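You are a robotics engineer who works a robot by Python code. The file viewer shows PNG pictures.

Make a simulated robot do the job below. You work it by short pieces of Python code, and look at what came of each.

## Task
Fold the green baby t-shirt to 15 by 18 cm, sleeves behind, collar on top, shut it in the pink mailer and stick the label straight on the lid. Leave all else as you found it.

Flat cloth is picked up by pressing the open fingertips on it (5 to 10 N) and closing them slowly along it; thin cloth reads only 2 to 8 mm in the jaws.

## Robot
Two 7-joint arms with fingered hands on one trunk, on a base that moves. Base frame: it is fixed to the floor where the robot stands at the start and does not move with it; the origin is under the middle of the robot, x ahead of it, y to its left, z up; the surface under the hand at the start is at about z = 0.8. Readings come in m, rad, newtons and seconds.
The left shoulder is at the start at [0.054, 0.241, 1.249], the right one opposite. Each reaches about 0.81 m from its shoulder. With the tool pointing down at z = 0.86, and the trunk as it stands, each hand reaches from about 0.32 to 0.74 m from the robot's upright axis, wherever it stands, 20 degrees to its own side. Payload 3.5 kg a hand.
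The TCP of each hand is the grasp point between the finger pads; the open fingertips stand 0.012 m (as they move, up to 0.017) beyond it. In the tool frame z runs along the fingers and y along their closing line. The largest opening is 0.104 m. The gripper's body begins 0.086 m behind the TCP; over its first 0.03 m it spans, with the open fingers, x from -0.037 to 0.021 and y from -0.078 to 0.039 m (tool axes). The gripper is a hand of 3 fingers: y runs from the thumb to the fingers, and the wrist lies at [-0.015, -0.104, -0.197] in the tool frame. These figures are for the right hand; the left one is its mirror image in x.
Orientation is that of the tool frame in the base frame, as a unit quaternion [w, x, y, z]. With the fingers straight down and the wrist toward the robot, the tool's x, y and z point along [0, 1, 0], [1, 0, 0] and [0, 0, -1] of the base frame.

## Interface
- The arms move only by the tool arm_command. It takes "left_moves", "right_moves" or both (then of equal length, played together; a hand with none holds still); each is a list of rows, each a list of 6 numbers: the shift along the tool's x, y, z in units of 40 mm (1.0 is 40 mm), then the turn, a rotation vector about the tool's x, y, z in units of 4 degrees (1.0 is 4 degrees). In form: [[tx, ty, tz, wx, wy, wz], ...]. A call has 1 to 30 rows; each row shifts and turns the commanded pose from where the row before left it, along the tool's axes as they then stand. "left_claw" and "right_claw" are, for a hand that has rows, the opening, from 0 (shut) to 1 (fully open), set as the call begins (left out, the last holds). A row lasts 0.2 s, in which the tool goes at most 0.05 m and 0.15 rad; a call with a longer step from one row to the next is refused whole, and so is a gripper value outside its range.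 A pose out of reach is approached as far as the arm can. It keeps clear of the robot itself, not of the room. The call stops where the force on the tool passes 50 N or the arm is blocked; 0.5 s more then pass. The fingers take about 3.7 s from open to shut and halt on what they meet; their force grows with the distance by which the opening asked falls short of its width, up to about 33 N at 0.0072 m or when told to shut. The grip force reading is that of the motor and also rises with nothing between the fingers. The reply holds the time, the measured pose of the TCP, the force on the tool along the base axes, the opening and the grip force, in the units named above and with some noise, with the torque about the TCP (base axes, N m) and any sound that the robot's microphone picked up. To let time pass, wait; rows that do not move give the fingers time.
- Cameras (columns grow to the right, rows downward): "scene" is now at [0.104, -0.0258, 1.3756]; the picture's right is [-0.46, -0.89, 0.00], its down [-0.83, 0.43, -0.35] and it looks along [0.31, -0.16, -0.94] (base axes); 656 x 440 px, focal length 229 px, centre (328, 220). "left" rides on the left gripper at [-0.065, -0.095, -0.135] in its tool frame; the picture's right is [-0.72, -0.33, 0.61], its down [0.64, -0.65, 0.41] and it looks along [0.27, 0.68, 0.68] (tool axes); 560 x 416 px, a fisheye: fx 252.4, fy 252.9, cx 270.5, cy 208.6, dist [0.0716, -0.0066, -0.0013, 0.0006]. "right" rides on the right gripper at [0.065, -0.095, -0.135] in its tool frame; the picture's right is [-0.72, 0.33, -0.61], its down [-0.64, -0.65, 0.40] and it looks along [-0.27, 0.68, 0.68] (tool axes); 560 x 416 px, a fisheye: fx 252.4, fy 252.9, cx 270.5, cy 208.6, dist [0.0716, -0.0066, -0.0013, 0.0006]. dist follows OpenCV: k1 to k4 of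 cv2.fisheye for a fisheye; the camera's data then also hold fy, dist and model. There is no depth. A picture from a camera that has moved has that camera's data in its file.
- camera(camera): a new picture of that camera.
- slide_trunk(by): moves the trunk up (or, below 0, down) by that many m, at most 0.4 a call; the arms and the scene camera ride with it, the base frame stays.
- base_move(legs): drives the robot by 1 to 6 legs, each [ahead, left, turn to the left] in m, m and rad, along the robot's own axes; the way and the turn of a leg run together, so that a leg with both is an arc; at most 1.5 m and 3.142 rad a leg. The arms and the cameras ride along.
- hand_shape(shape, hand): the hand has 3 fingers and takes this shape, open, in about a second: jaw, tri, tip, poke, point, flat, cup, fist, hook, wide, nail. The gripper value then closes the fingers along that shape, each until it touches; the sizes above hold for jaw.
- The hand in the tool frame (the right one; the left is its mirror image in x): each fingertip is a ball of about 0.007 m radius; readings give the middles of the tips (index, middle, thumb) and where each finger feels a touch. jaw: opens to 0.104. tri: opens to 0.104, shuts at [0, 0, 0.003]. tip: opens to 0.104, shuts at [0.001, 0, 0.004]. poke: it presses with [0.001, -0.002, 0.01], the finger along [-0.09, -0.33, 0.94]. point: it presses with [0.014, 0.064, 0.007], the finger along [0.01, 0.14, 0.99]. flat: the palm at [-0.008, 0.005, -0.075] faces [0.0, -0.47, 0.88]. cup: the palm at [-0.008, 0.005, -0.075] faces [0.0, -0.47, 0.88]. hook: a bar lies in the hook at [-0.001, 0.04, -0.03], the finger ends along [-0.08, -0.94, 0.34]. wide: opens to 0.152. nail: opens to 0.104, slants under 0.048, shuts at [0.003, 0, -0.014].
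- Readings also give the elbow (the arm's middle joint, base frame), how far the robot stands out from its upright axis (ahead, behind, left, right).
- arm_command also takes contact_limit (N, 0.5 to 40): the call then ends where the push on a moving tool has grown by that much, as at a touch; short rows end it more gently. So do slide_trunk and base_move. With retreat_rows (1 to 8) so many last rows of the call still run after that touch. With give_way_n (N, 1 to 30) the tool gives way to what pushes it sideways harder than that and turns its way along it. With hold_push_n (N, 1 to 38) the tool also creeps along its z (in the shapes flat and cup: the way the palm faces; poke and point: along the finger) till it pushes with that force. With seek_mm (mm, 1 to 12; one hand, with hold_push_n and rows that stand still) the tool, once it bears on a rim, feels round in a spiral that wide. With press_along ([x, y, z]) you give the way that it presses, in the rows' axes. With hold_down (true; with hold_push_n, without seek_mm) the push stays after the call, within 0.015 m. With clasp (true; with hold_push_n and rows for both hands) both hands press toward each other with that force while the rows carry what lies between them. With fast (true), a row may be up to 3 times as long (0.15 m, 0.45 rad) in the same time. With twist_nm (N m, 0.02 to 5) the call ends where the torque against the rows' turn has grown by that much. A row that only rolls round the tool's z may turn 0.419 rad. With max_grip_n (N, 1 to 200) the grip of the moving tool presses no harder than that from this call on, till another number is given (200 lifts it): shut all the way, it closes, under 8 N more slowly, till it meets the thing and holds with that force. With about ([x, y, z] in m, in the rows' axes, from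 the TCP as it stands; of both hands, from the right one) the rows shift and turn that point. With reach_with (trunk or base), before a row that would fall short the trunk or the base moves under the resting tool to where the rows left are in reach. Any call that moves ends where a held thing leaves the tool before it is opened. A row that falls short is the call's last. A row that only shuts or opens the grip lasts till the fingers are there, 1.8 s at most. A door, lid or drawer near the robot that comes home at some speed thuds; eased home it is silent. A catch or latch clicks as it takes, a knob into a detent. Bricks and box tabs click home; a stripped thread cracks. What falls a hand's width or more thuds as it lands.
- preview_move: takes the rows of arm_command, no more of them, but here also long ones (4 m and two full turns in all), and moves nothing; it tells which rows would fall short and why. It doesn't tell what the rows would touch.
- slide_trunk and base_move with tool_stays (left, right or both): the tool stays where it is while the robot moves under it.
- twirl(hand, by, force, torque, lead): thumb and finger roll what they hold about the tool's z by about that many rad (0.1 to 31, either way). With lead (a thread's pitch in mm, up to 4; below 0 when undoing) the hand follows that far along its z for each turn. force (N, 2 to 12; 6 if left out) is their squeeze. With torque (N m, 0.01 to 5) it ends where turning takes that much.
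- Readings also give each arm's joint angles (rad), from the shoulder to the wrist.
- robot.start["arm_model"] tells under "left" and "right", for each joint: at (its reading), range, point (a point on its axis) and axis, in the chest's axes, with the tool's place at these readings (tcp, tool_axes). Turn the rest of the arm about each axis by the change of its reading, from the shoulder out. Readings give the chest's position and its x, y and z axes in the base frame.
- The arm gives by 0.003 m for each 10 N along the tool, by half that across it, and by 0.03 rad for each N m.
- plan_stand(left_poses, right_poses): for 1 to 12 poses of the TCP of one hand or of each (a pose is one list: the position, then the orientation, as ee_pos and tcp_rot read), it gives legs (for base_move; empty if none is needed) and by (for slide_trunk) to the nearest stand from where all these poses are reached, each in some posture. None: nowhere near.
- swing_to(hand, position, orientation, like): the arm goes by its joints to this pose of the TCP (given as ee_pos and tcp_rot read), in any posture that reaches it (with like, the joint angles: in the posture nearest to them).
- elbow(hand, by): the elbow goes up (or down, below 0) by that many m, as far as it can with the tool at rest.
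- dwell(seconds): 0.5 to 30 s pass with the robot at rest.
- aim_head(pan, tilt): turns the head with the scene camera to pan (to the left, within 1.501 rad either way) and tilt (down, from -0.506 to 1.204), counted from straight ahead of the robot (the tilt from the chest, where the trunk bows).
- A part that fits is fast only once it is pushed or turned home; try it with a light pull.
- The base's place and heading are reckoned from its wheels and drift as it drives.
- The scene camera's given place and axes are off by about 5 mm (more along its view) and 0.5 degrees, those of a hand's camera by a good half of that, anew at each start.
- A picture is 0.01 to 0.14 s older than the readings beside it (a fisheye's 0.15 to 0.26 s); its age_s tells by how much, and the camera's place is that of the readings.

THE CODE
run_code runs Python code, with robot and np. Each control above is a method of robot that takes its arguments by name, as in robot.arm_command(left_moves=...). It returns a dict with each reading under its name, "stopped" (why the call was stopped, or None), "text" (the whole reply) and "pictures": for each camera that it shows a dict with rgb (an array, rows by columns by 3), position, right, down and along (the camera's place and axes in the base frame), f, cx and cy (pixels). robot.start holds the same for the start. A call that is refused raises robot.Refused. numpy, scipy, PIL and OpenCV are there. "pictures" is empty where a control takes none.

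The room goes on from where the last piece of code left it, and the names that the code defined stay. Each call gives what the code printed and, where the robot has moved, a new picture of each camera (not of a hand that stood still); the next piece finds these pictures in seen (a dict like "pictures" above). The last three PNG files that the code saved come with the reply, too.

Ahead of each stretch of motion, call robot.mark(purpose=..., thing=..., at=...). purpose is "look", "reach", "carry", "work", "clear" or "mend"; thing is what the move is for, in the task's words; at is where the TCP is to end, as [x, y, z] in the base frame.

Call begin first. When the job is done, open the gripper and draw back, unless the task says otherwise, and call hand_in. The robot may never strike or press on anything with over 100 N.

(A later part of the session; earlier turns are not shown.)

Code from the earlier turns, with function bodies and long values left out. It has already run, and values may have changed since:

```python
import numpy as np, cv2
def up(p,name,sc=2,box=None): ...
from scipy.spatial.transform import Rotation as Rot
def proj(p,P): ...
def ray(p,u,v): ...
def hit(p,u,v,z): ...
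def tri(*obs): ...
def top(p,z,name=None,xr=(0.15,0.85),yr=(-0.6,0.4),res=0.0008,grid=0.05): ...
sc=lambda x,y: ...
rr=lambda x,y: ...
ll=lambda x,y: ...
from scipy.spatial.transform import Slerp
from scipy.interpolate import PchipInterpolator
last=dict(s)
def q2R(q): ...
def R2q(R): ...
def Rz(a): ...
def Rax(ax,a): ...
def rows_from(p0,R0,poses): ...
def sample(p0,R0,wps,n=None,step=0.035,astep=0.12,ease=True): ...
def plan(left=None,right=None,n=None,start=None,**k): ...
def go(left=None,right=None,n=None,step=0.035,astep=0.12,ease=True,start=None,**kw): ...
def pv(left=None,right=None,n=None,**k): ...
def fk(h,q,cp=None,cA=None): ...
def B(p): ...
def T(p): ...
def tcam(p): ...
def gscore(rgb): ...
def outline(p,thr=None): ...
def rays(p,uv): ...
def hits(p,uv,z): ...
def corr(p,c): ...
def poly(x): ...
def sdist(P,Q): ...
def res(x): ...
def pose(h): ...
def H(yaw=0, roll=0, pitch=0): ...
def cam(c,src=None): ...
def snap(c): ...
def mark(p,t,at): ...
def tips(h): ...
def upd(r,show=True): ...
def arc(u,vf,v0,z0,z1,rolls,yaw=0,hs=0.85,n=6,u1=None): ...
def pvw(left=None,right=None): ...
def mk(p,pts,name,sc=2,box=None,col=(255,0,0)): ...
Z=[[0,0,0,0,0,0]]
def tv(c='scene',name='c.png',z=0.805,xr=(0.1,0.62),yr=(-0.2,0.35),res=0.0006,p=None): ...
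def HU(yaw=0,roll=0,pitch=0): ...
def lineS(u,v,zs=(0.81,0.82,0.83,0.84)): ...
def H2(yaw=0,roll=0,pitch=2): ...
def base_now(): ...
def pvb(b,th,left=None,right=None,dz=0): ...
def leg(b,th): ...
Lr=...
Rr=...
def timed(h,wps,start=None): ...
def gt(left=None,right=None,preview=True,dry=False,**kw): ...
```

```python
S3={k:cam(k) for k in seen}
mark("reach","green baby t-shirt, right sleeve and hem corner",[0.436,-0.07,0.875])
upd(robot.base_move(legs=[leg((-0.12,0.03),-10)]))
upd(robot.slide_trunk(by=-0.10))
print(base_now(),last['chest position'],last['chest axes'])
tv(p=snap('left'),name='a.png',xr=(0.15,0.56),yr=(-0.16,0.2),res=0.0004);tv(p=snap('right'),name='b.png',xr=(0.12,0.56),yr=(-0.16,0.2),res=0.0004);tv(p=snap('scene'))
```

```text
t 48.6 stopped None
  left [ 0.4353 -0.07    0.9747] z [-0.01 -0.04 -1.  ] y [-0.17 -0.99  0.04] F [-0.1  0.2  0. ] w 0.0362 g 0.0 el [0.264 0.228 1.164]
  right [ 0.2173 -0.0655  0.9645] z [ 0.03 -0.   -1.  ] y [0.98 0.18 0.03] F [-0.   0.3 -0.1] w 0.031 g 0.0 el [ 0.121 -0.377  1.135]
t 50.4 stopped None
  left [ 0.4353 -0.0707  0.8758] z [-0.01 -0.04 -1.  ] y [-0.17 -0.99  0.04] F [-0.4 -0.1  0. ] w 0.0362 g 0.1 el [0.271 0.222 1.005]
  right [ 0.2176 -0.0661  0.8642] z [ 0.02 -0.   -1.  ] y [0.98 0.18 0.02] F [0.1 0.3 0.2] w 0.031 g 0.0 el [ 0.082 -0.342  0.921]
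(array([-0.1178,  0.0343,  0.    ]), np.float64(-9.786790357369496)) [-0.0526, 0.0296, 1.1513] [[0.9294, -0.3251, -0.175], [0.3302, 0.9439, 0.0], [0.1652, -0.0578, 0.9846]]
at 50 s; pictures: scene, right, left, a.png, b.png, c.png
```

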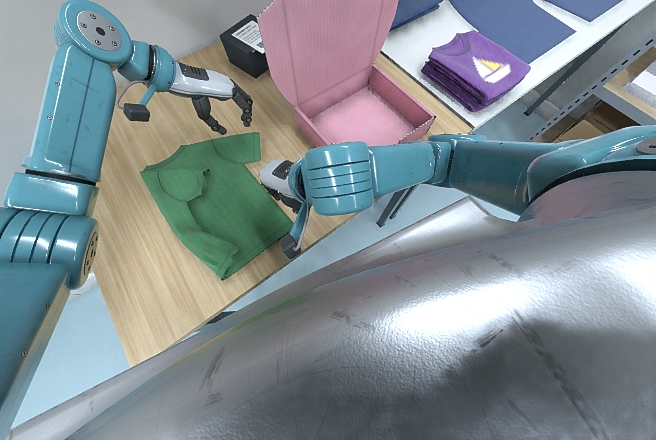

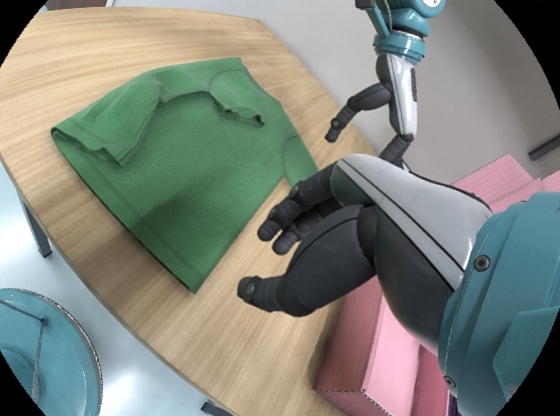

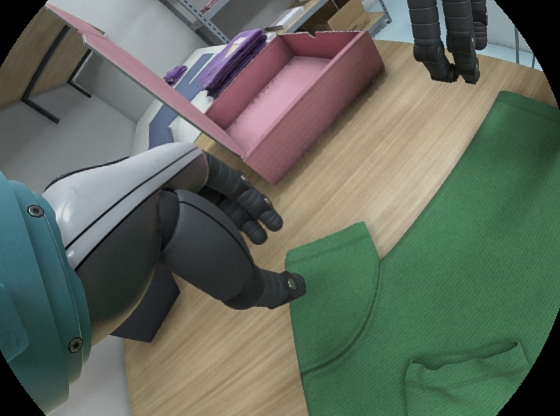

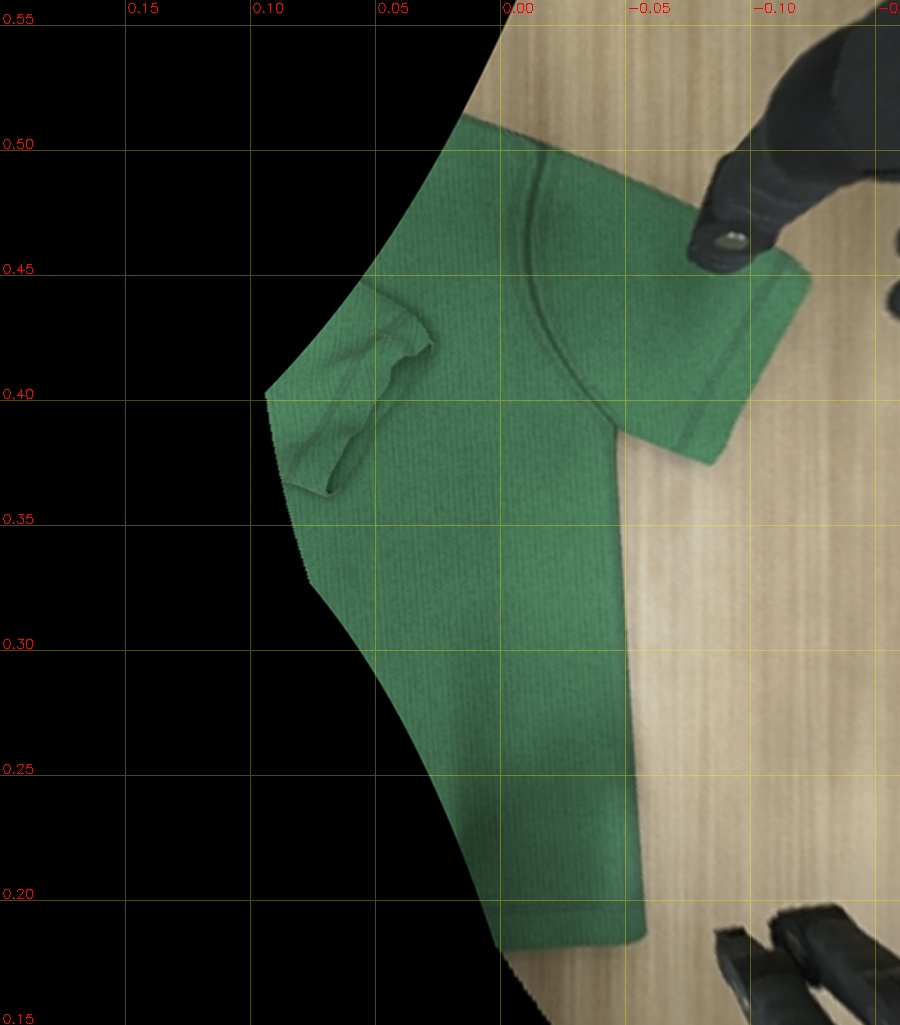

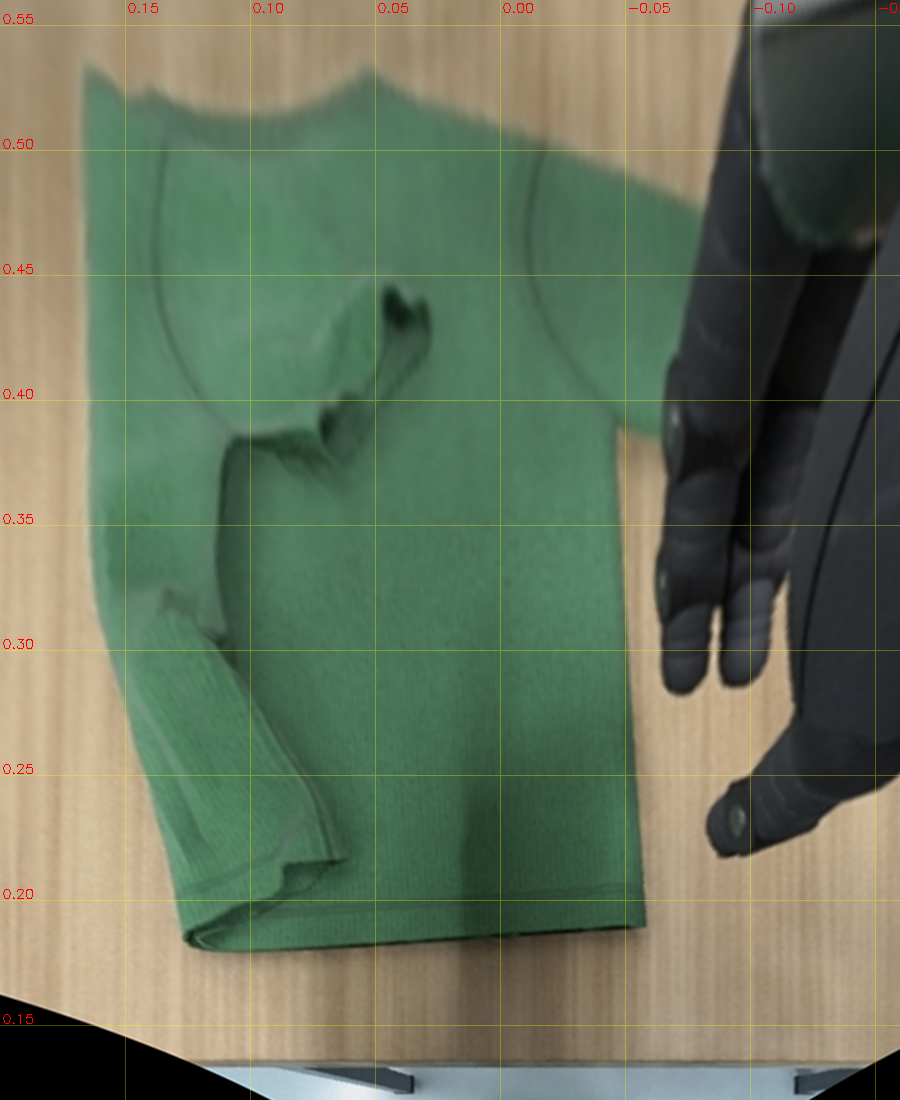

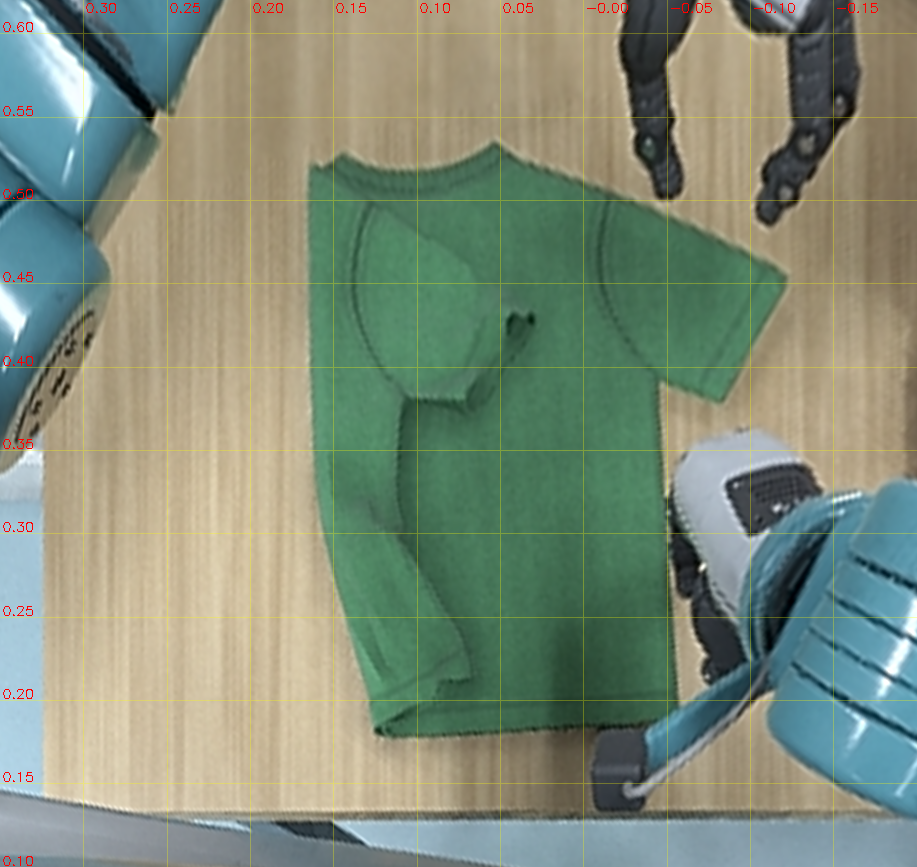

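```python
mark("reach","green baby t-shirt, right sleeve and hem corner",[0.43,-0.071,0.813])
gt(left=[(5,[0.4295,-0.071,0.821],H2(-108))],right=[(5,[0.222,-0.041,0.821],H2(10))])
upd(robot.arm_command(left_moves=Z*5,right_moves=Z*5,hold_push_n=7))
print(tips('left'),tips('right'))
ok=all(5<last[h+'_force'][2]<12 for h in('left','right'))
if ok:
    upd(robot.arm_command(left_moves=[[0,-0.07,0,0,0,0]]*6+Z*3,right_moves=[[0,0.06,0,0,0,0]]*5+Z*4,left_claw=0,right_claw=0,hold_push_n=7,max_grip_n=10))
    print(tips('left'),tips('right'),last['left_fingertips'],last['right_fingertips'])
up(snap('left'),'a.png',6,(200,170,380,330));up(snap('right'),'b.png',6,(180,190,360,350));tv(p=snap('scene'))
```

```text
t 51.9 stopped None
  left [ 0.4301 -0.0709  0.82  ] z [-0.01 -0.03 -1.  ] y [-0.31 -0.95  0.03] F [-0.2 -0.1  0.3] w 0.0362 g 0.1 el [0.263 0.207 0.997]
  right [ 0.2225 -0.0407  0.8194] z [ 0.04  0.01 -1.  ] y [0.98 0.17 0.04] F [-0.1 -0.3  0.3] w 0.031 g 0.1 el [ 0.067 -0.329  0.906]
t 53.0 stopped None
  left [ 0.4296 -0.0711  0.8134] z [-0.01 -0.03 -1.  ] y [-0.31 -0.95  0.03] F [-0.   1.5  8.3] w 0.0369 g 0.0 el [0.262 0.206 0.995]
  right [ 0.2218 -0.0403  0.8133] z [ 0.03  0.01 -1.  ] y [0.98 0.17 0.03] F [-0.9 -0.5  7.7] w 0.0316 g 0.1 el [ 0.064 -0.331  0.905]
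   left_mean force [0.13, 0.19, 2.72]
   right_mean force [-0.21, -0.23, 2.75]
[[ 0.4156 -0.0941  0.8102]
 [ 0.4317 -0.0994  0.8105]
 [ 0.4381 -0.0456  0.8096]] [[ 0.2439 -0.0308  0.81  ]
 [ 0.2467 -0.0471  0.81  ]
 [ 0.1991 -0.0446  0.8094]]
t 55.5 stopped None
  left [ 0.4346 -0.0558  0.8136] z [-0.01 -0.03 -1.  ] y [-0.31 -0.95  0.03] F [-1.8  0.4  6.7] w 0.0 g 9.8 el [0.262 0.216 0.993]
  right [ 0.2337 -0.0372  0.8136] z [ 0.04  0.01 -1.  ] y [0.98 0.17 0.04] F [-0.6  0.3  6. ] w 0.0 g 10.4 el [ 0.07  -0.327  0.906]
   left_mean force [-1.39, -0.16, 7.06]
   right_mean force [-0.37, -0.24, 6.28]
[[ 0.4284 -0.0587  0.8084]
 [ 0.4454 -0.0619  0.8096]
 [ 0.4393 -0.0473  0.8097]] [[ 0.231  -0.0311  0.8111]
 [ 0.2381 -0.0467  0.8096]
 [ 0.2263 -0.0392  0.8094]] [[-0.0051, 0.0045, 0.0053], [0.0121, 0.0023, 0.0041], [0.0018, -0.0097, 0.0036]] [[0.0065, -0.0016, 0.0025], [-0.0101, 0.0026, 0.0041], [-0.0007, -0.0077, 0.0039]]
at 56 s; pictures: scene, right, left, a.png, b.png, c.png
```

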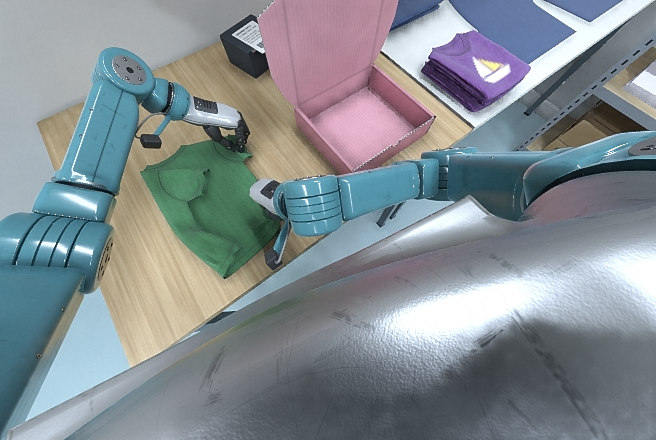

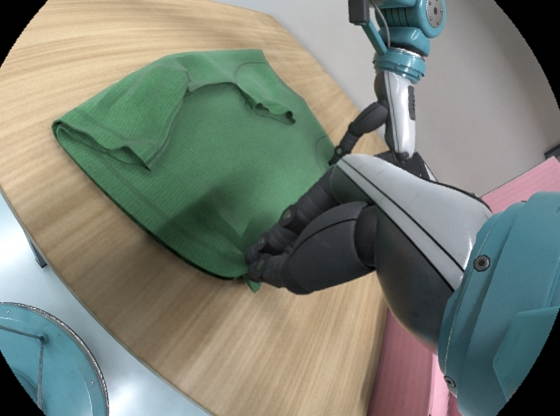

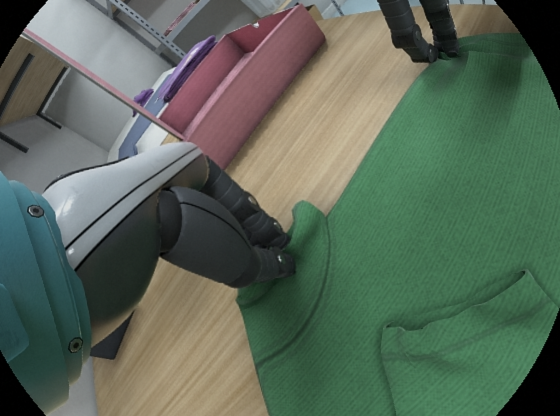

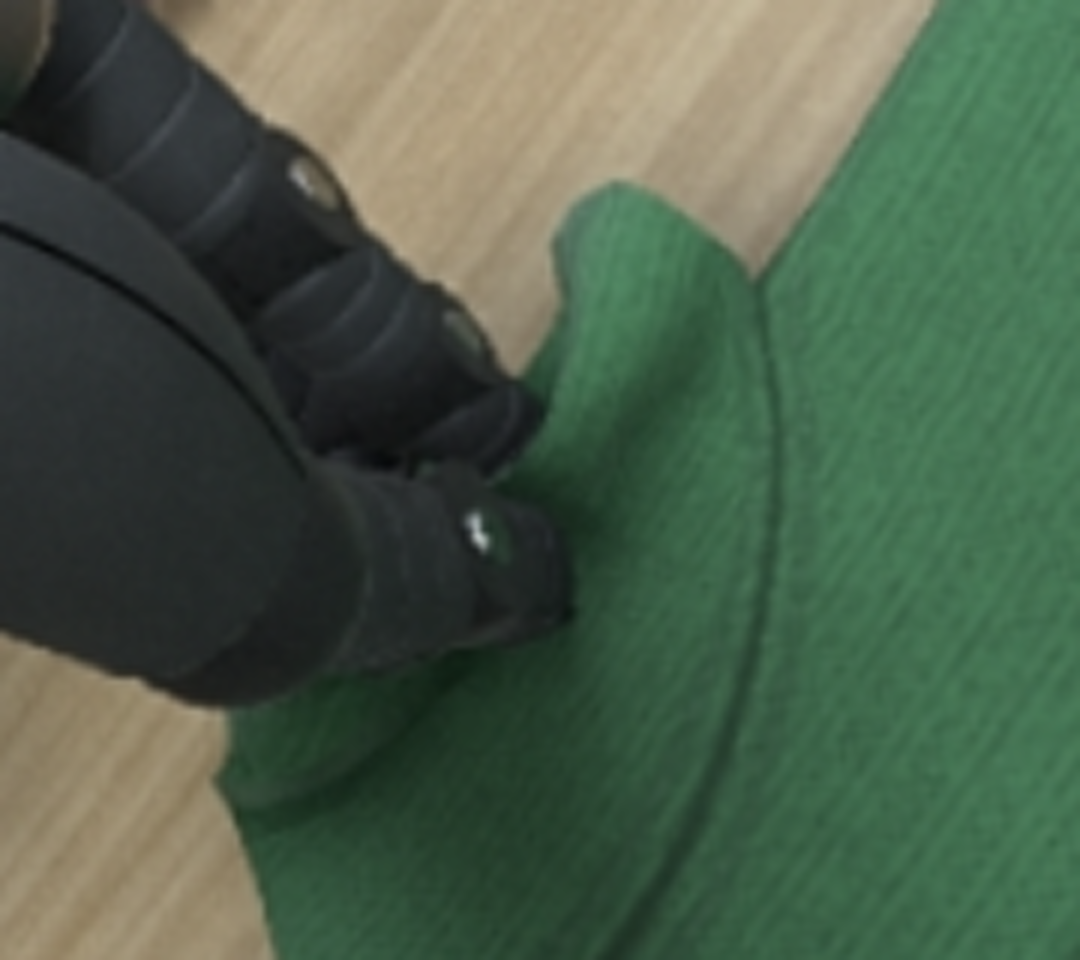

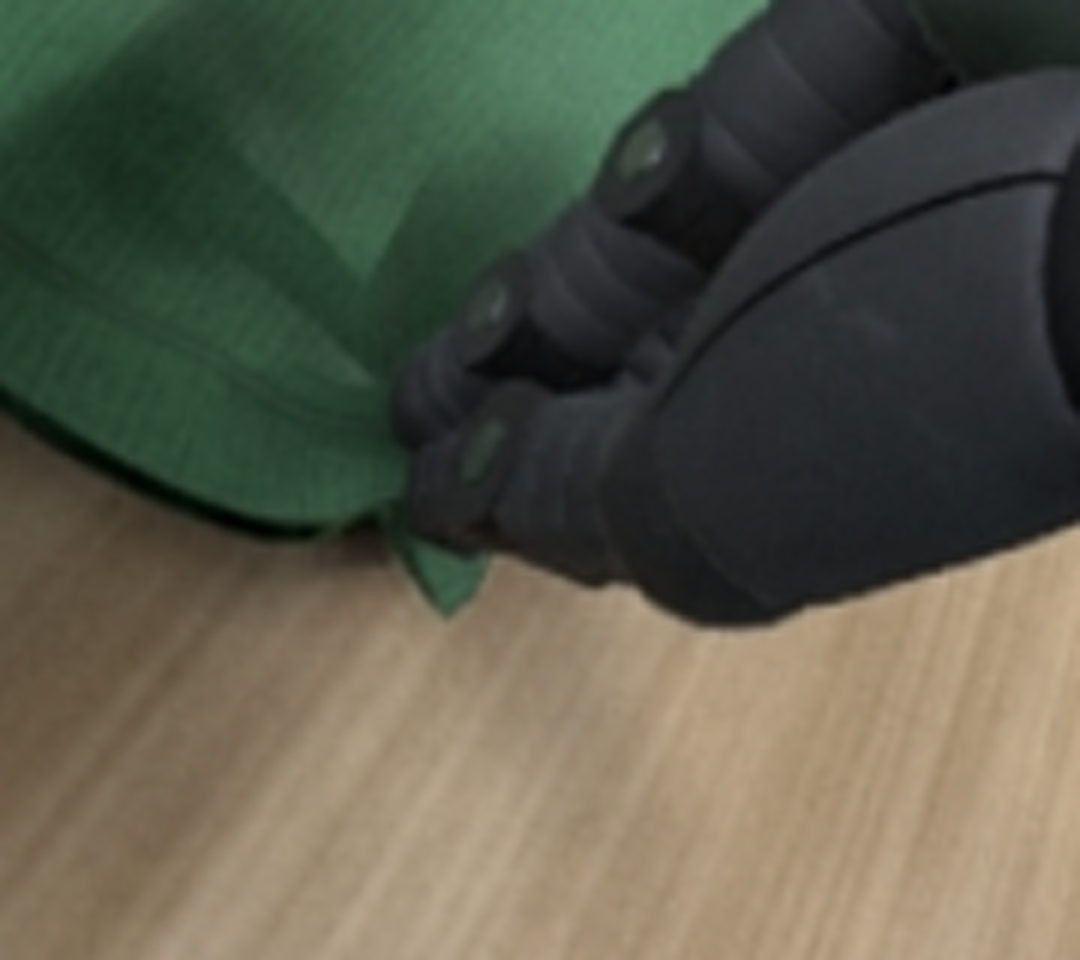

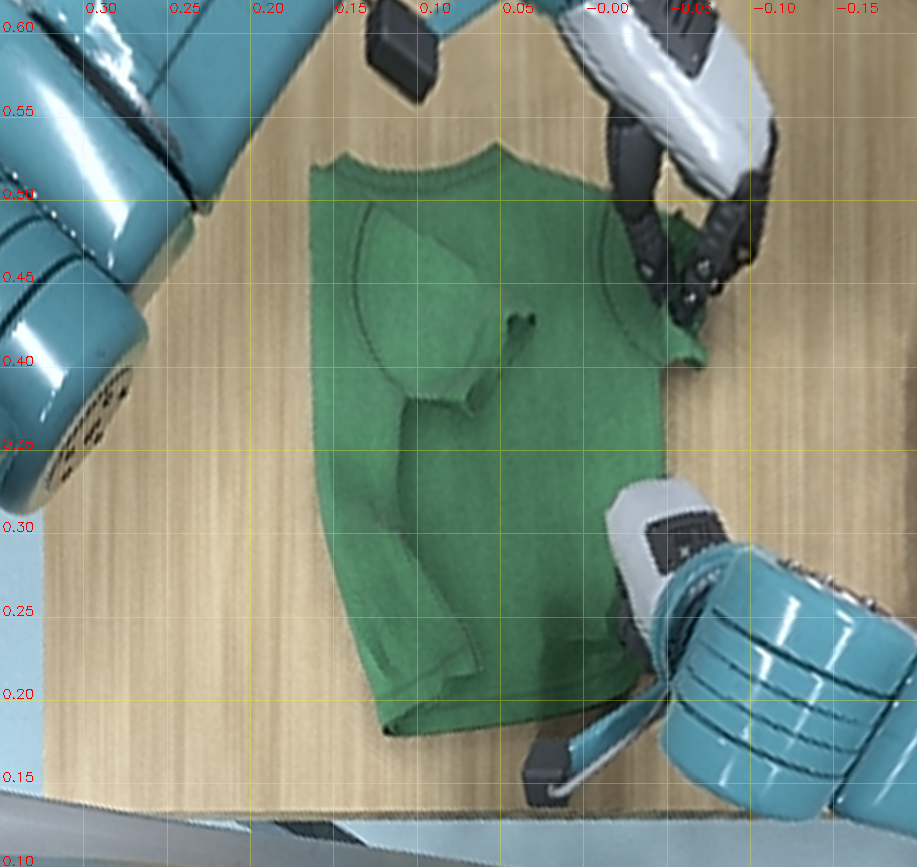

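```python
mark("work","green baby t-shirt, fold right side in",[0.437,0.0,0.863])
gt(left=[(2,[0.435,-0.05,0.832],H2(-108,-3)),(4,[0.436,-0.03,0.853],H2(-107,-9)),(7,[0.437,0.0,0.863],H2(-106,-18))],
   right=[(2,[0.233,-0.035,0.826],H2(10,-2)),(4,[0.232,-0.026,0.838],H2(10,-6)),(7,[0.231,-0.01,0.845],H2(10,-12))])
up(snap('left'),'a.png',3,(150,0,560,416));up(snap('right'),'b.png',3,(30,0,430,380));tv(p=snap('scene'))
```

```text
right hand would fall short: row 7 (row 7: the arm would meet the robot's body; short by 0.003 m and 0.035 rad; the last pose is in reach with the trunk moved by 0.05 m; with reach_with the robot looks for a place from which the rows are in reach)
left fingertips at the last pose, as now bent (base frame): [[0.425, -0.073, 0.856], [0.44, -0.078, 0.857], [0.436, -0.064, 0.853]]
right fingertips at the last pose, as now bent (base frame): [[0.225, -0.044, 0.839], [0.23, -0.06, 0.84], [0.219, -0.051, 0.838]]
Traceback (most recent call last):
  File "code31", line 3, in <module>
    gt(left=[(2,[0.435,-0.05,0.832],H2(-108,-3)),(4,[0.436,-0.03,0.853],H2(-107,-9)),(7,[0.437,0.0,0.863],H2(-106,-18))],
    ~~^^^^^^^^^^^^^^^^^^^^^^^^^^^^^^^^^^^^^^^^^^^^^^^^^^^^^^^^^^^^^^^^^^^^^^^^^^^^^^^^^^^^^^^^^^^^^^^^^^^^^^^^^^^^^^^^^^^
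  File "code27", line 16, in gt
    if 'every row is in reach' not in r['text']: print(r['text']);raise SystemExit('short')
                                                                  ^^^^^^^^^^^^^^^^^^^^^^^^^
SystemExit: short
at 56 s; pictures: scene
```

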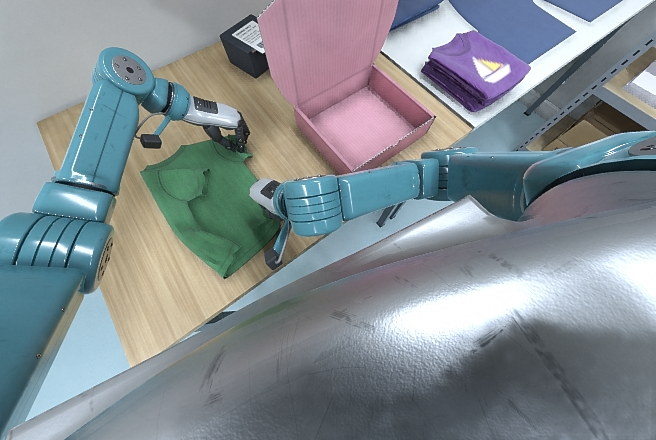

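```python
Lw=[(2,[0.435,-0.05,0.832],H2(-108,-3)),(4,[0.436,-0.03,0.853],H2(-107,-9)),(7,[0.437,0.0,0.863],H2(-106,-18))]
Rw=[(2,[0.233,-0.035,0.826],H2(11,-2,0)),(4,[0.232,-0.026,0.838],H2(13,-5,-4)),(7,[0.231,-0.01,0.845],H2(15,-10,-9))]
gt(left=Lw+[(10,[0.438,0.035,0.855],H2(-104,-30)),(14,[0.438,0.061,0.83],H2(-102,-42))],right=Rw+[(10,[0.23,0.009,0.84],H2(16,-16,-13)),(14,[0.228,0.023,0.825],H2(18,-22,-16))],dry=True)
gt(left=Lw,right=Rw)
up(snap('left'),'a.png',3,(150,0,560,416));up(snap('right'),'b.png',3,(30,0,430,380));tv(p=snap('scene'))
```

```text
ok 14
t 57.6 stopped None
  left [0.4379 0.0008 0.86  ] z [-0.01 -0.34 -0.94] y [-0.27 -0.9   0.33] F [-0.1 -0.6  0.6] w 0.0 g 10.7 el [0.241 0.291 0.962]
  right [ 0.232  -0.0115  0.8418] z [-0.15 -0.21 -0.97] y [ 0.95  0.22 -0.2 ] F [-0.   0.7 -0.9] w 0.0 g 10.2 el [ 0.148 -0.266  0.952]
at 59 s; pictures: scene, right, left, a.png, b.png, c.png
```

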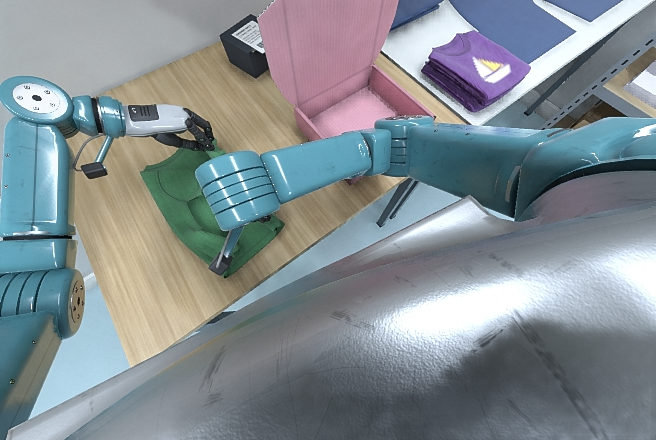

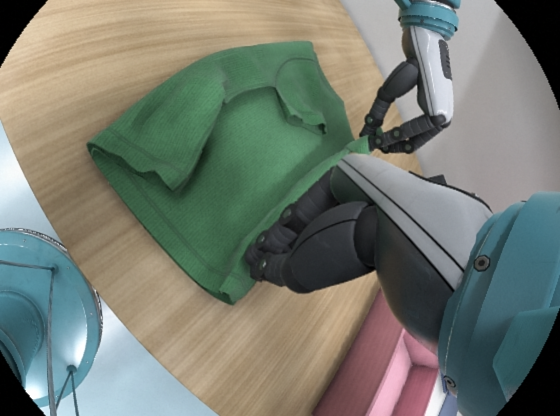

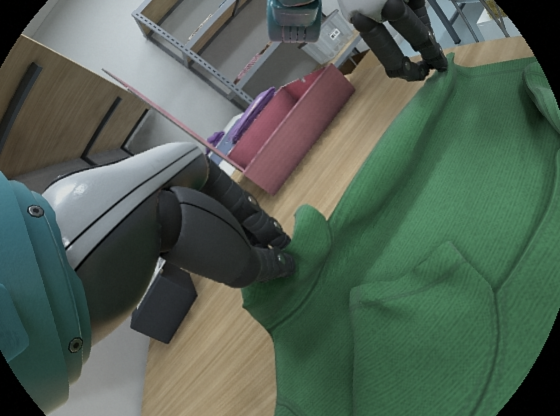

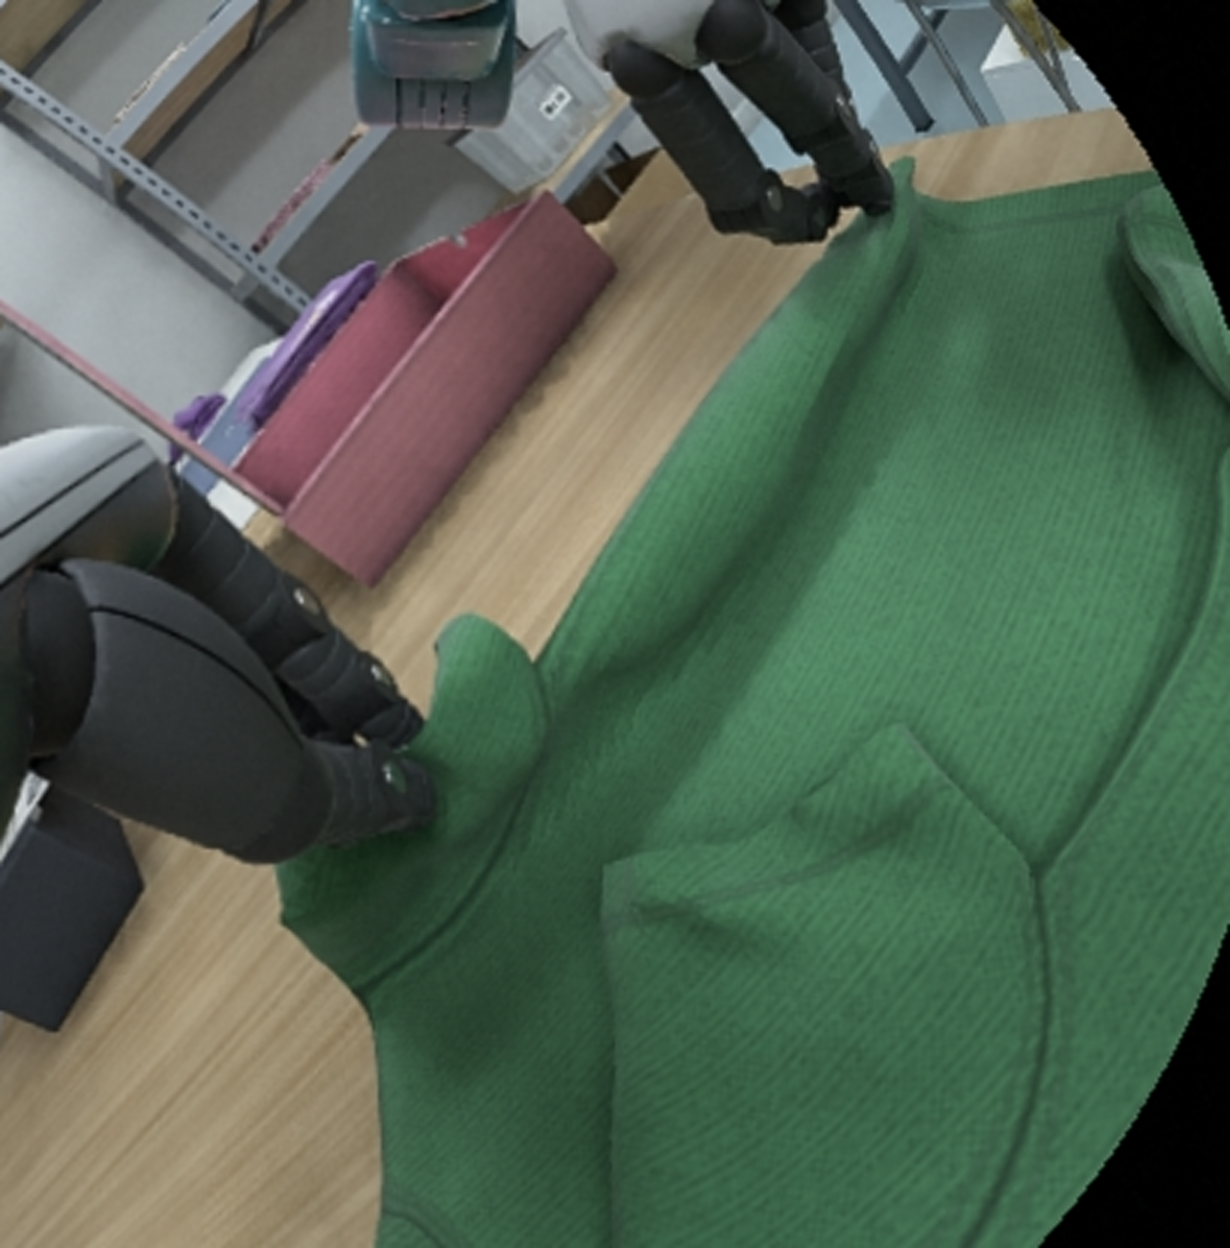

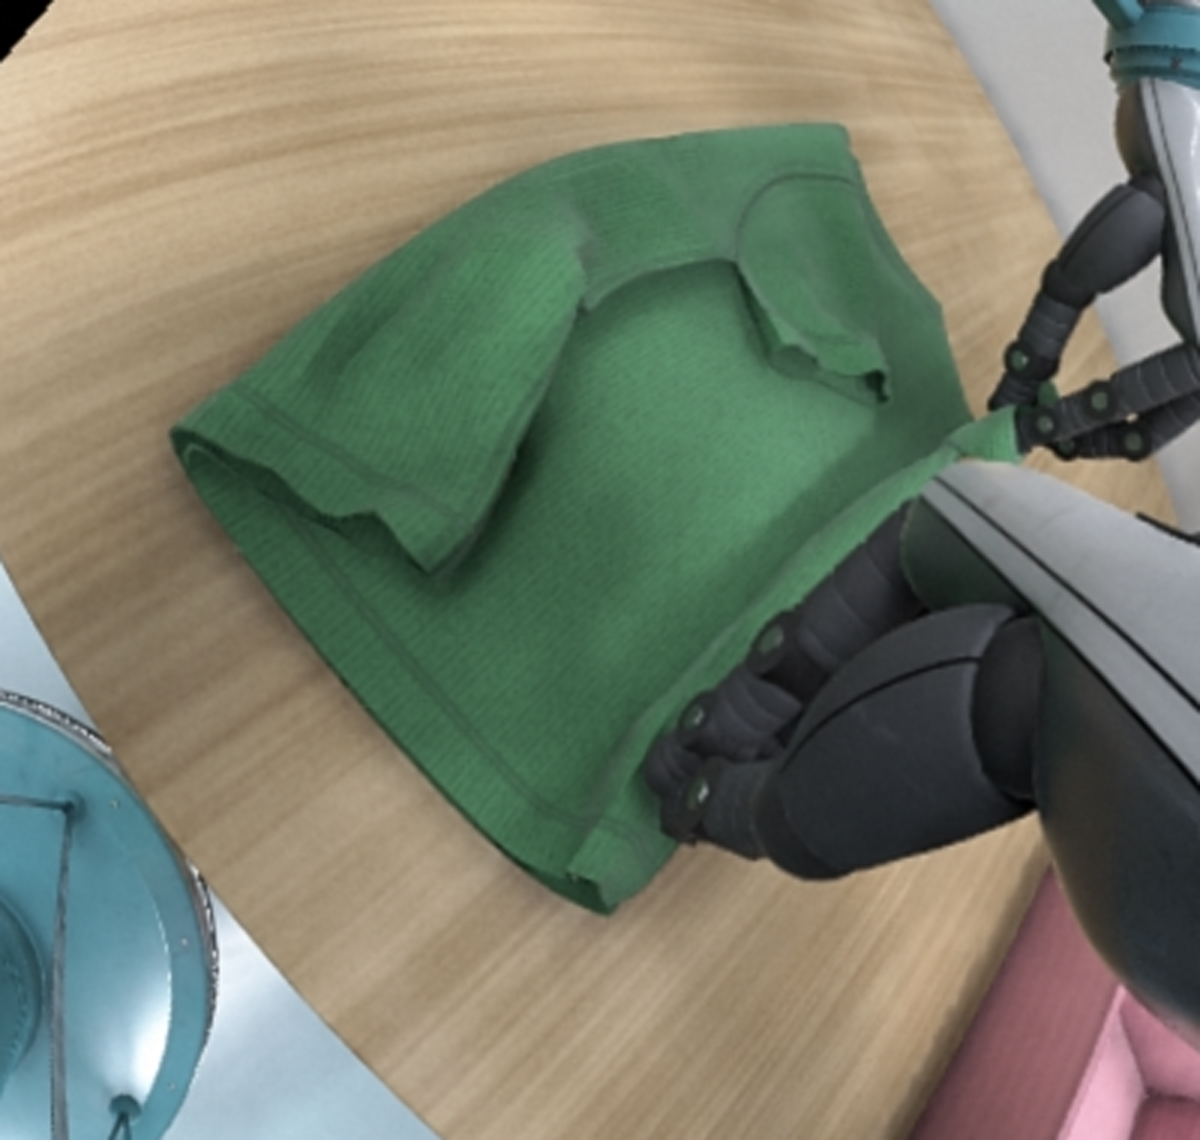

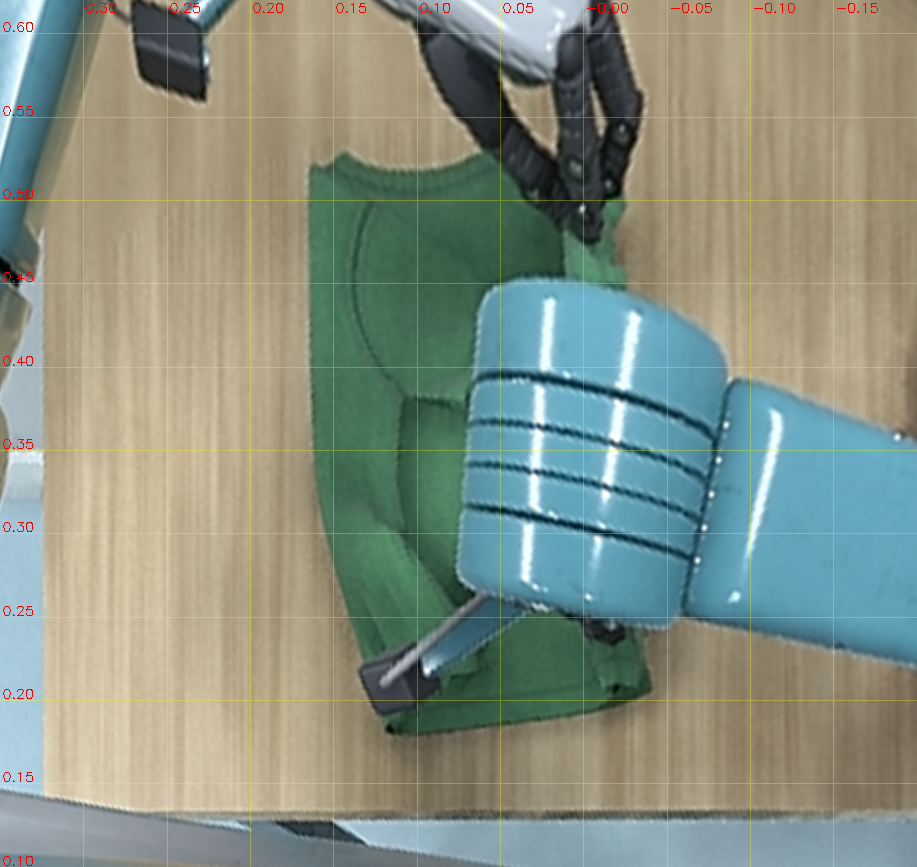

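```python
print(tips('right'),last['right_fingertips'])
up(seen['left'],'a.png',10,(390,20,490,120));up(seen['right'],'b.png',9,(200,210,320,320));up(seen['scene'],'c.png',14,(235,200,305,270))
Sx={k:cam(k) for k in seen}
print(tri((Sx['left'],452.5,52),(Sx['right'],220,293)),tri((Sx['scene'],284,224),(Sx['right'],233,304)))
```

```text
[[ 0.2291 -0.0067  0.838 ]
 [ 0.2354 -0.0225  0.8403]
 [ 0.2269 -0.016   0.8406]] [[0.0059, -0.001, 0.0031], [-0.0111, 0.001, 0.0033], [-0.0028, -0.0057, 0.0029]]
(array([ 0.197 , -0.0125,  0.8304]), [np.float64(0.9), np.float64(1.2)]) (array([ 0.2072, -0.0394,  0.8058]), [np.float64(0.8), np.float64(2.1)])
at 59 s; pictures: a.png, b.png, c.png
```

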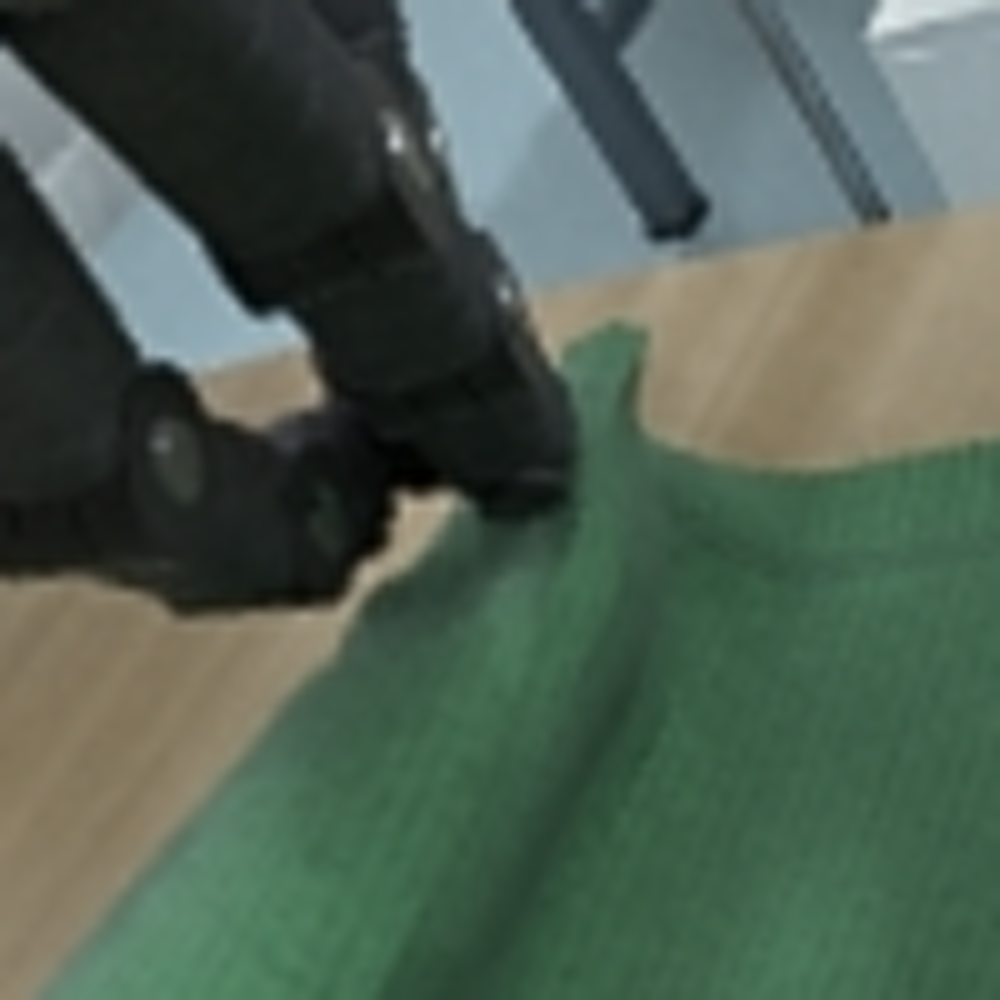

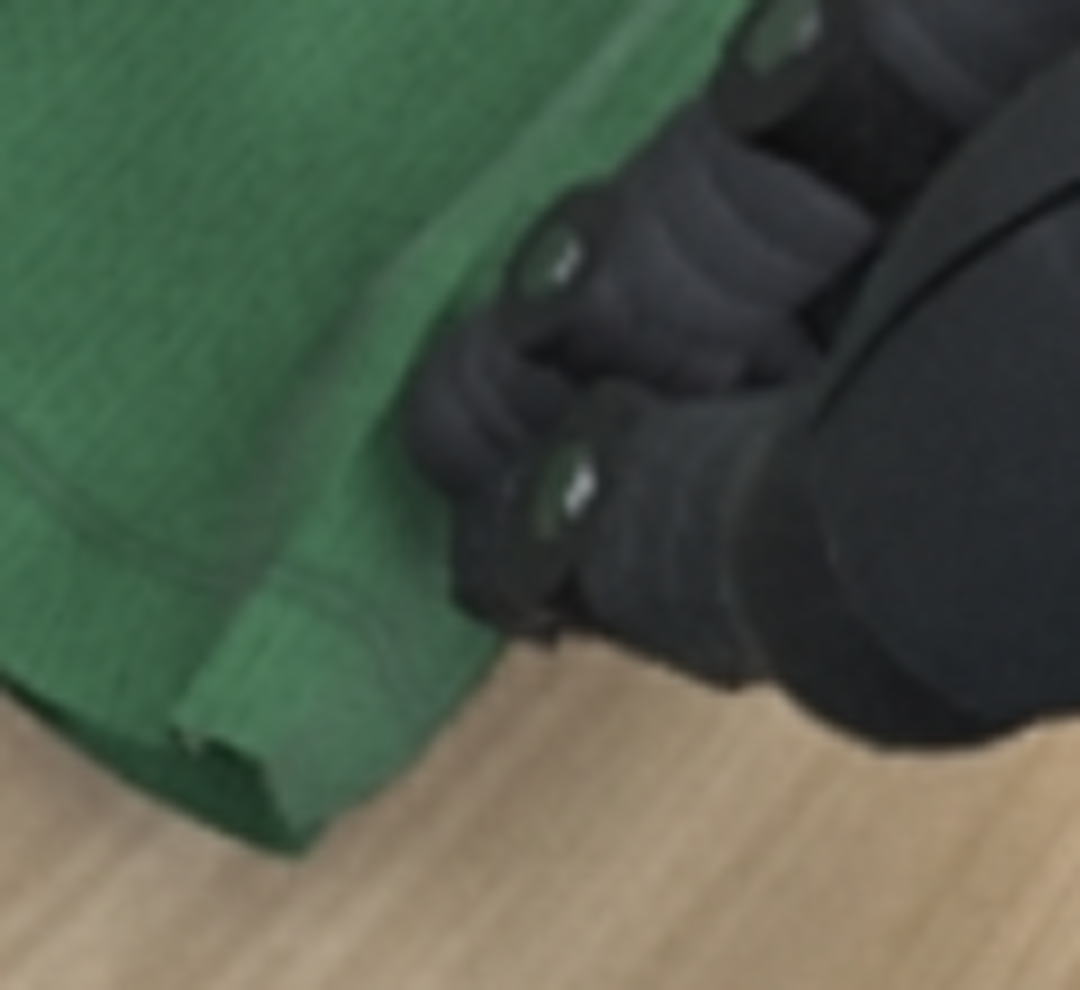

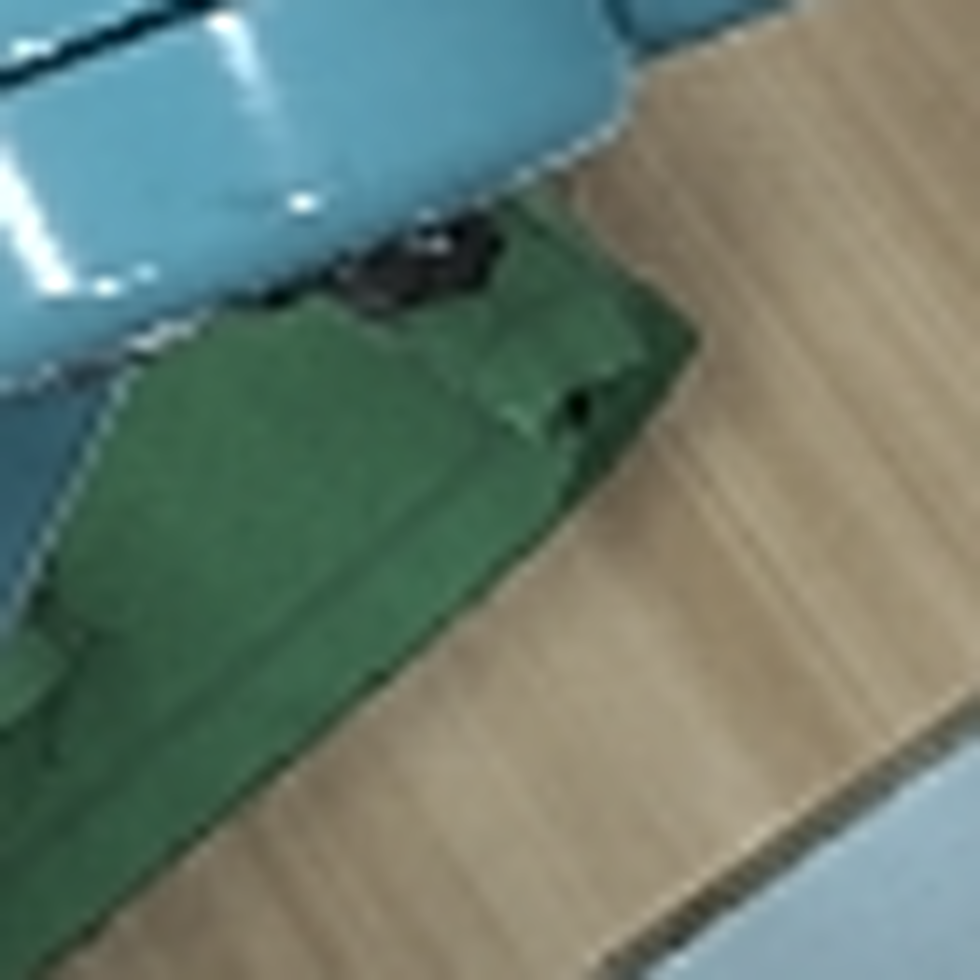

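```python
mark("mend","green baby t-shirt, right side edge",[0.29,-0.075,0.816])
gt(right=[(4,[0.245,-0.05,0.85],H2(35,-4,-3)),(10,[0.29,-0.075,0.816],H2(75,0,0))],right_claw=0.12)
print(tips('right'))
up(snap('left'),'a.png',3,(150,0,560,416));up(snap('right'),'b.png',3,(30,0,430,380));tv(p=snap('scene'))
```

```text
t 62.6 stopped None
  left [0.4377 0.0007 0.8597] z [-0.01 -0.34 -0.94] y [-0.27 -0.9   0.33] F [ 0.  -0.2  0.7] w 0.0 g 10.3 el [0.241 0.291 0.963]
  right [ 0.2895 -0.0751  0.8152] z [-0.   -0.01 -1.  ] y [ 0.26  0.96 -0.01] F [-0.1  0.1  0.1] w 0.0127 g 0.1 el [ 0.111 -0.403  1.   ]
[[ 0.2865 -0.0607  0.8115]
 [ 0.3039 -0.0653  0.8108]
 [ 0.2859 -0.0888  0.8126]]
at 63 s; pictures: scene, right, a.png, b.png, c.png
```

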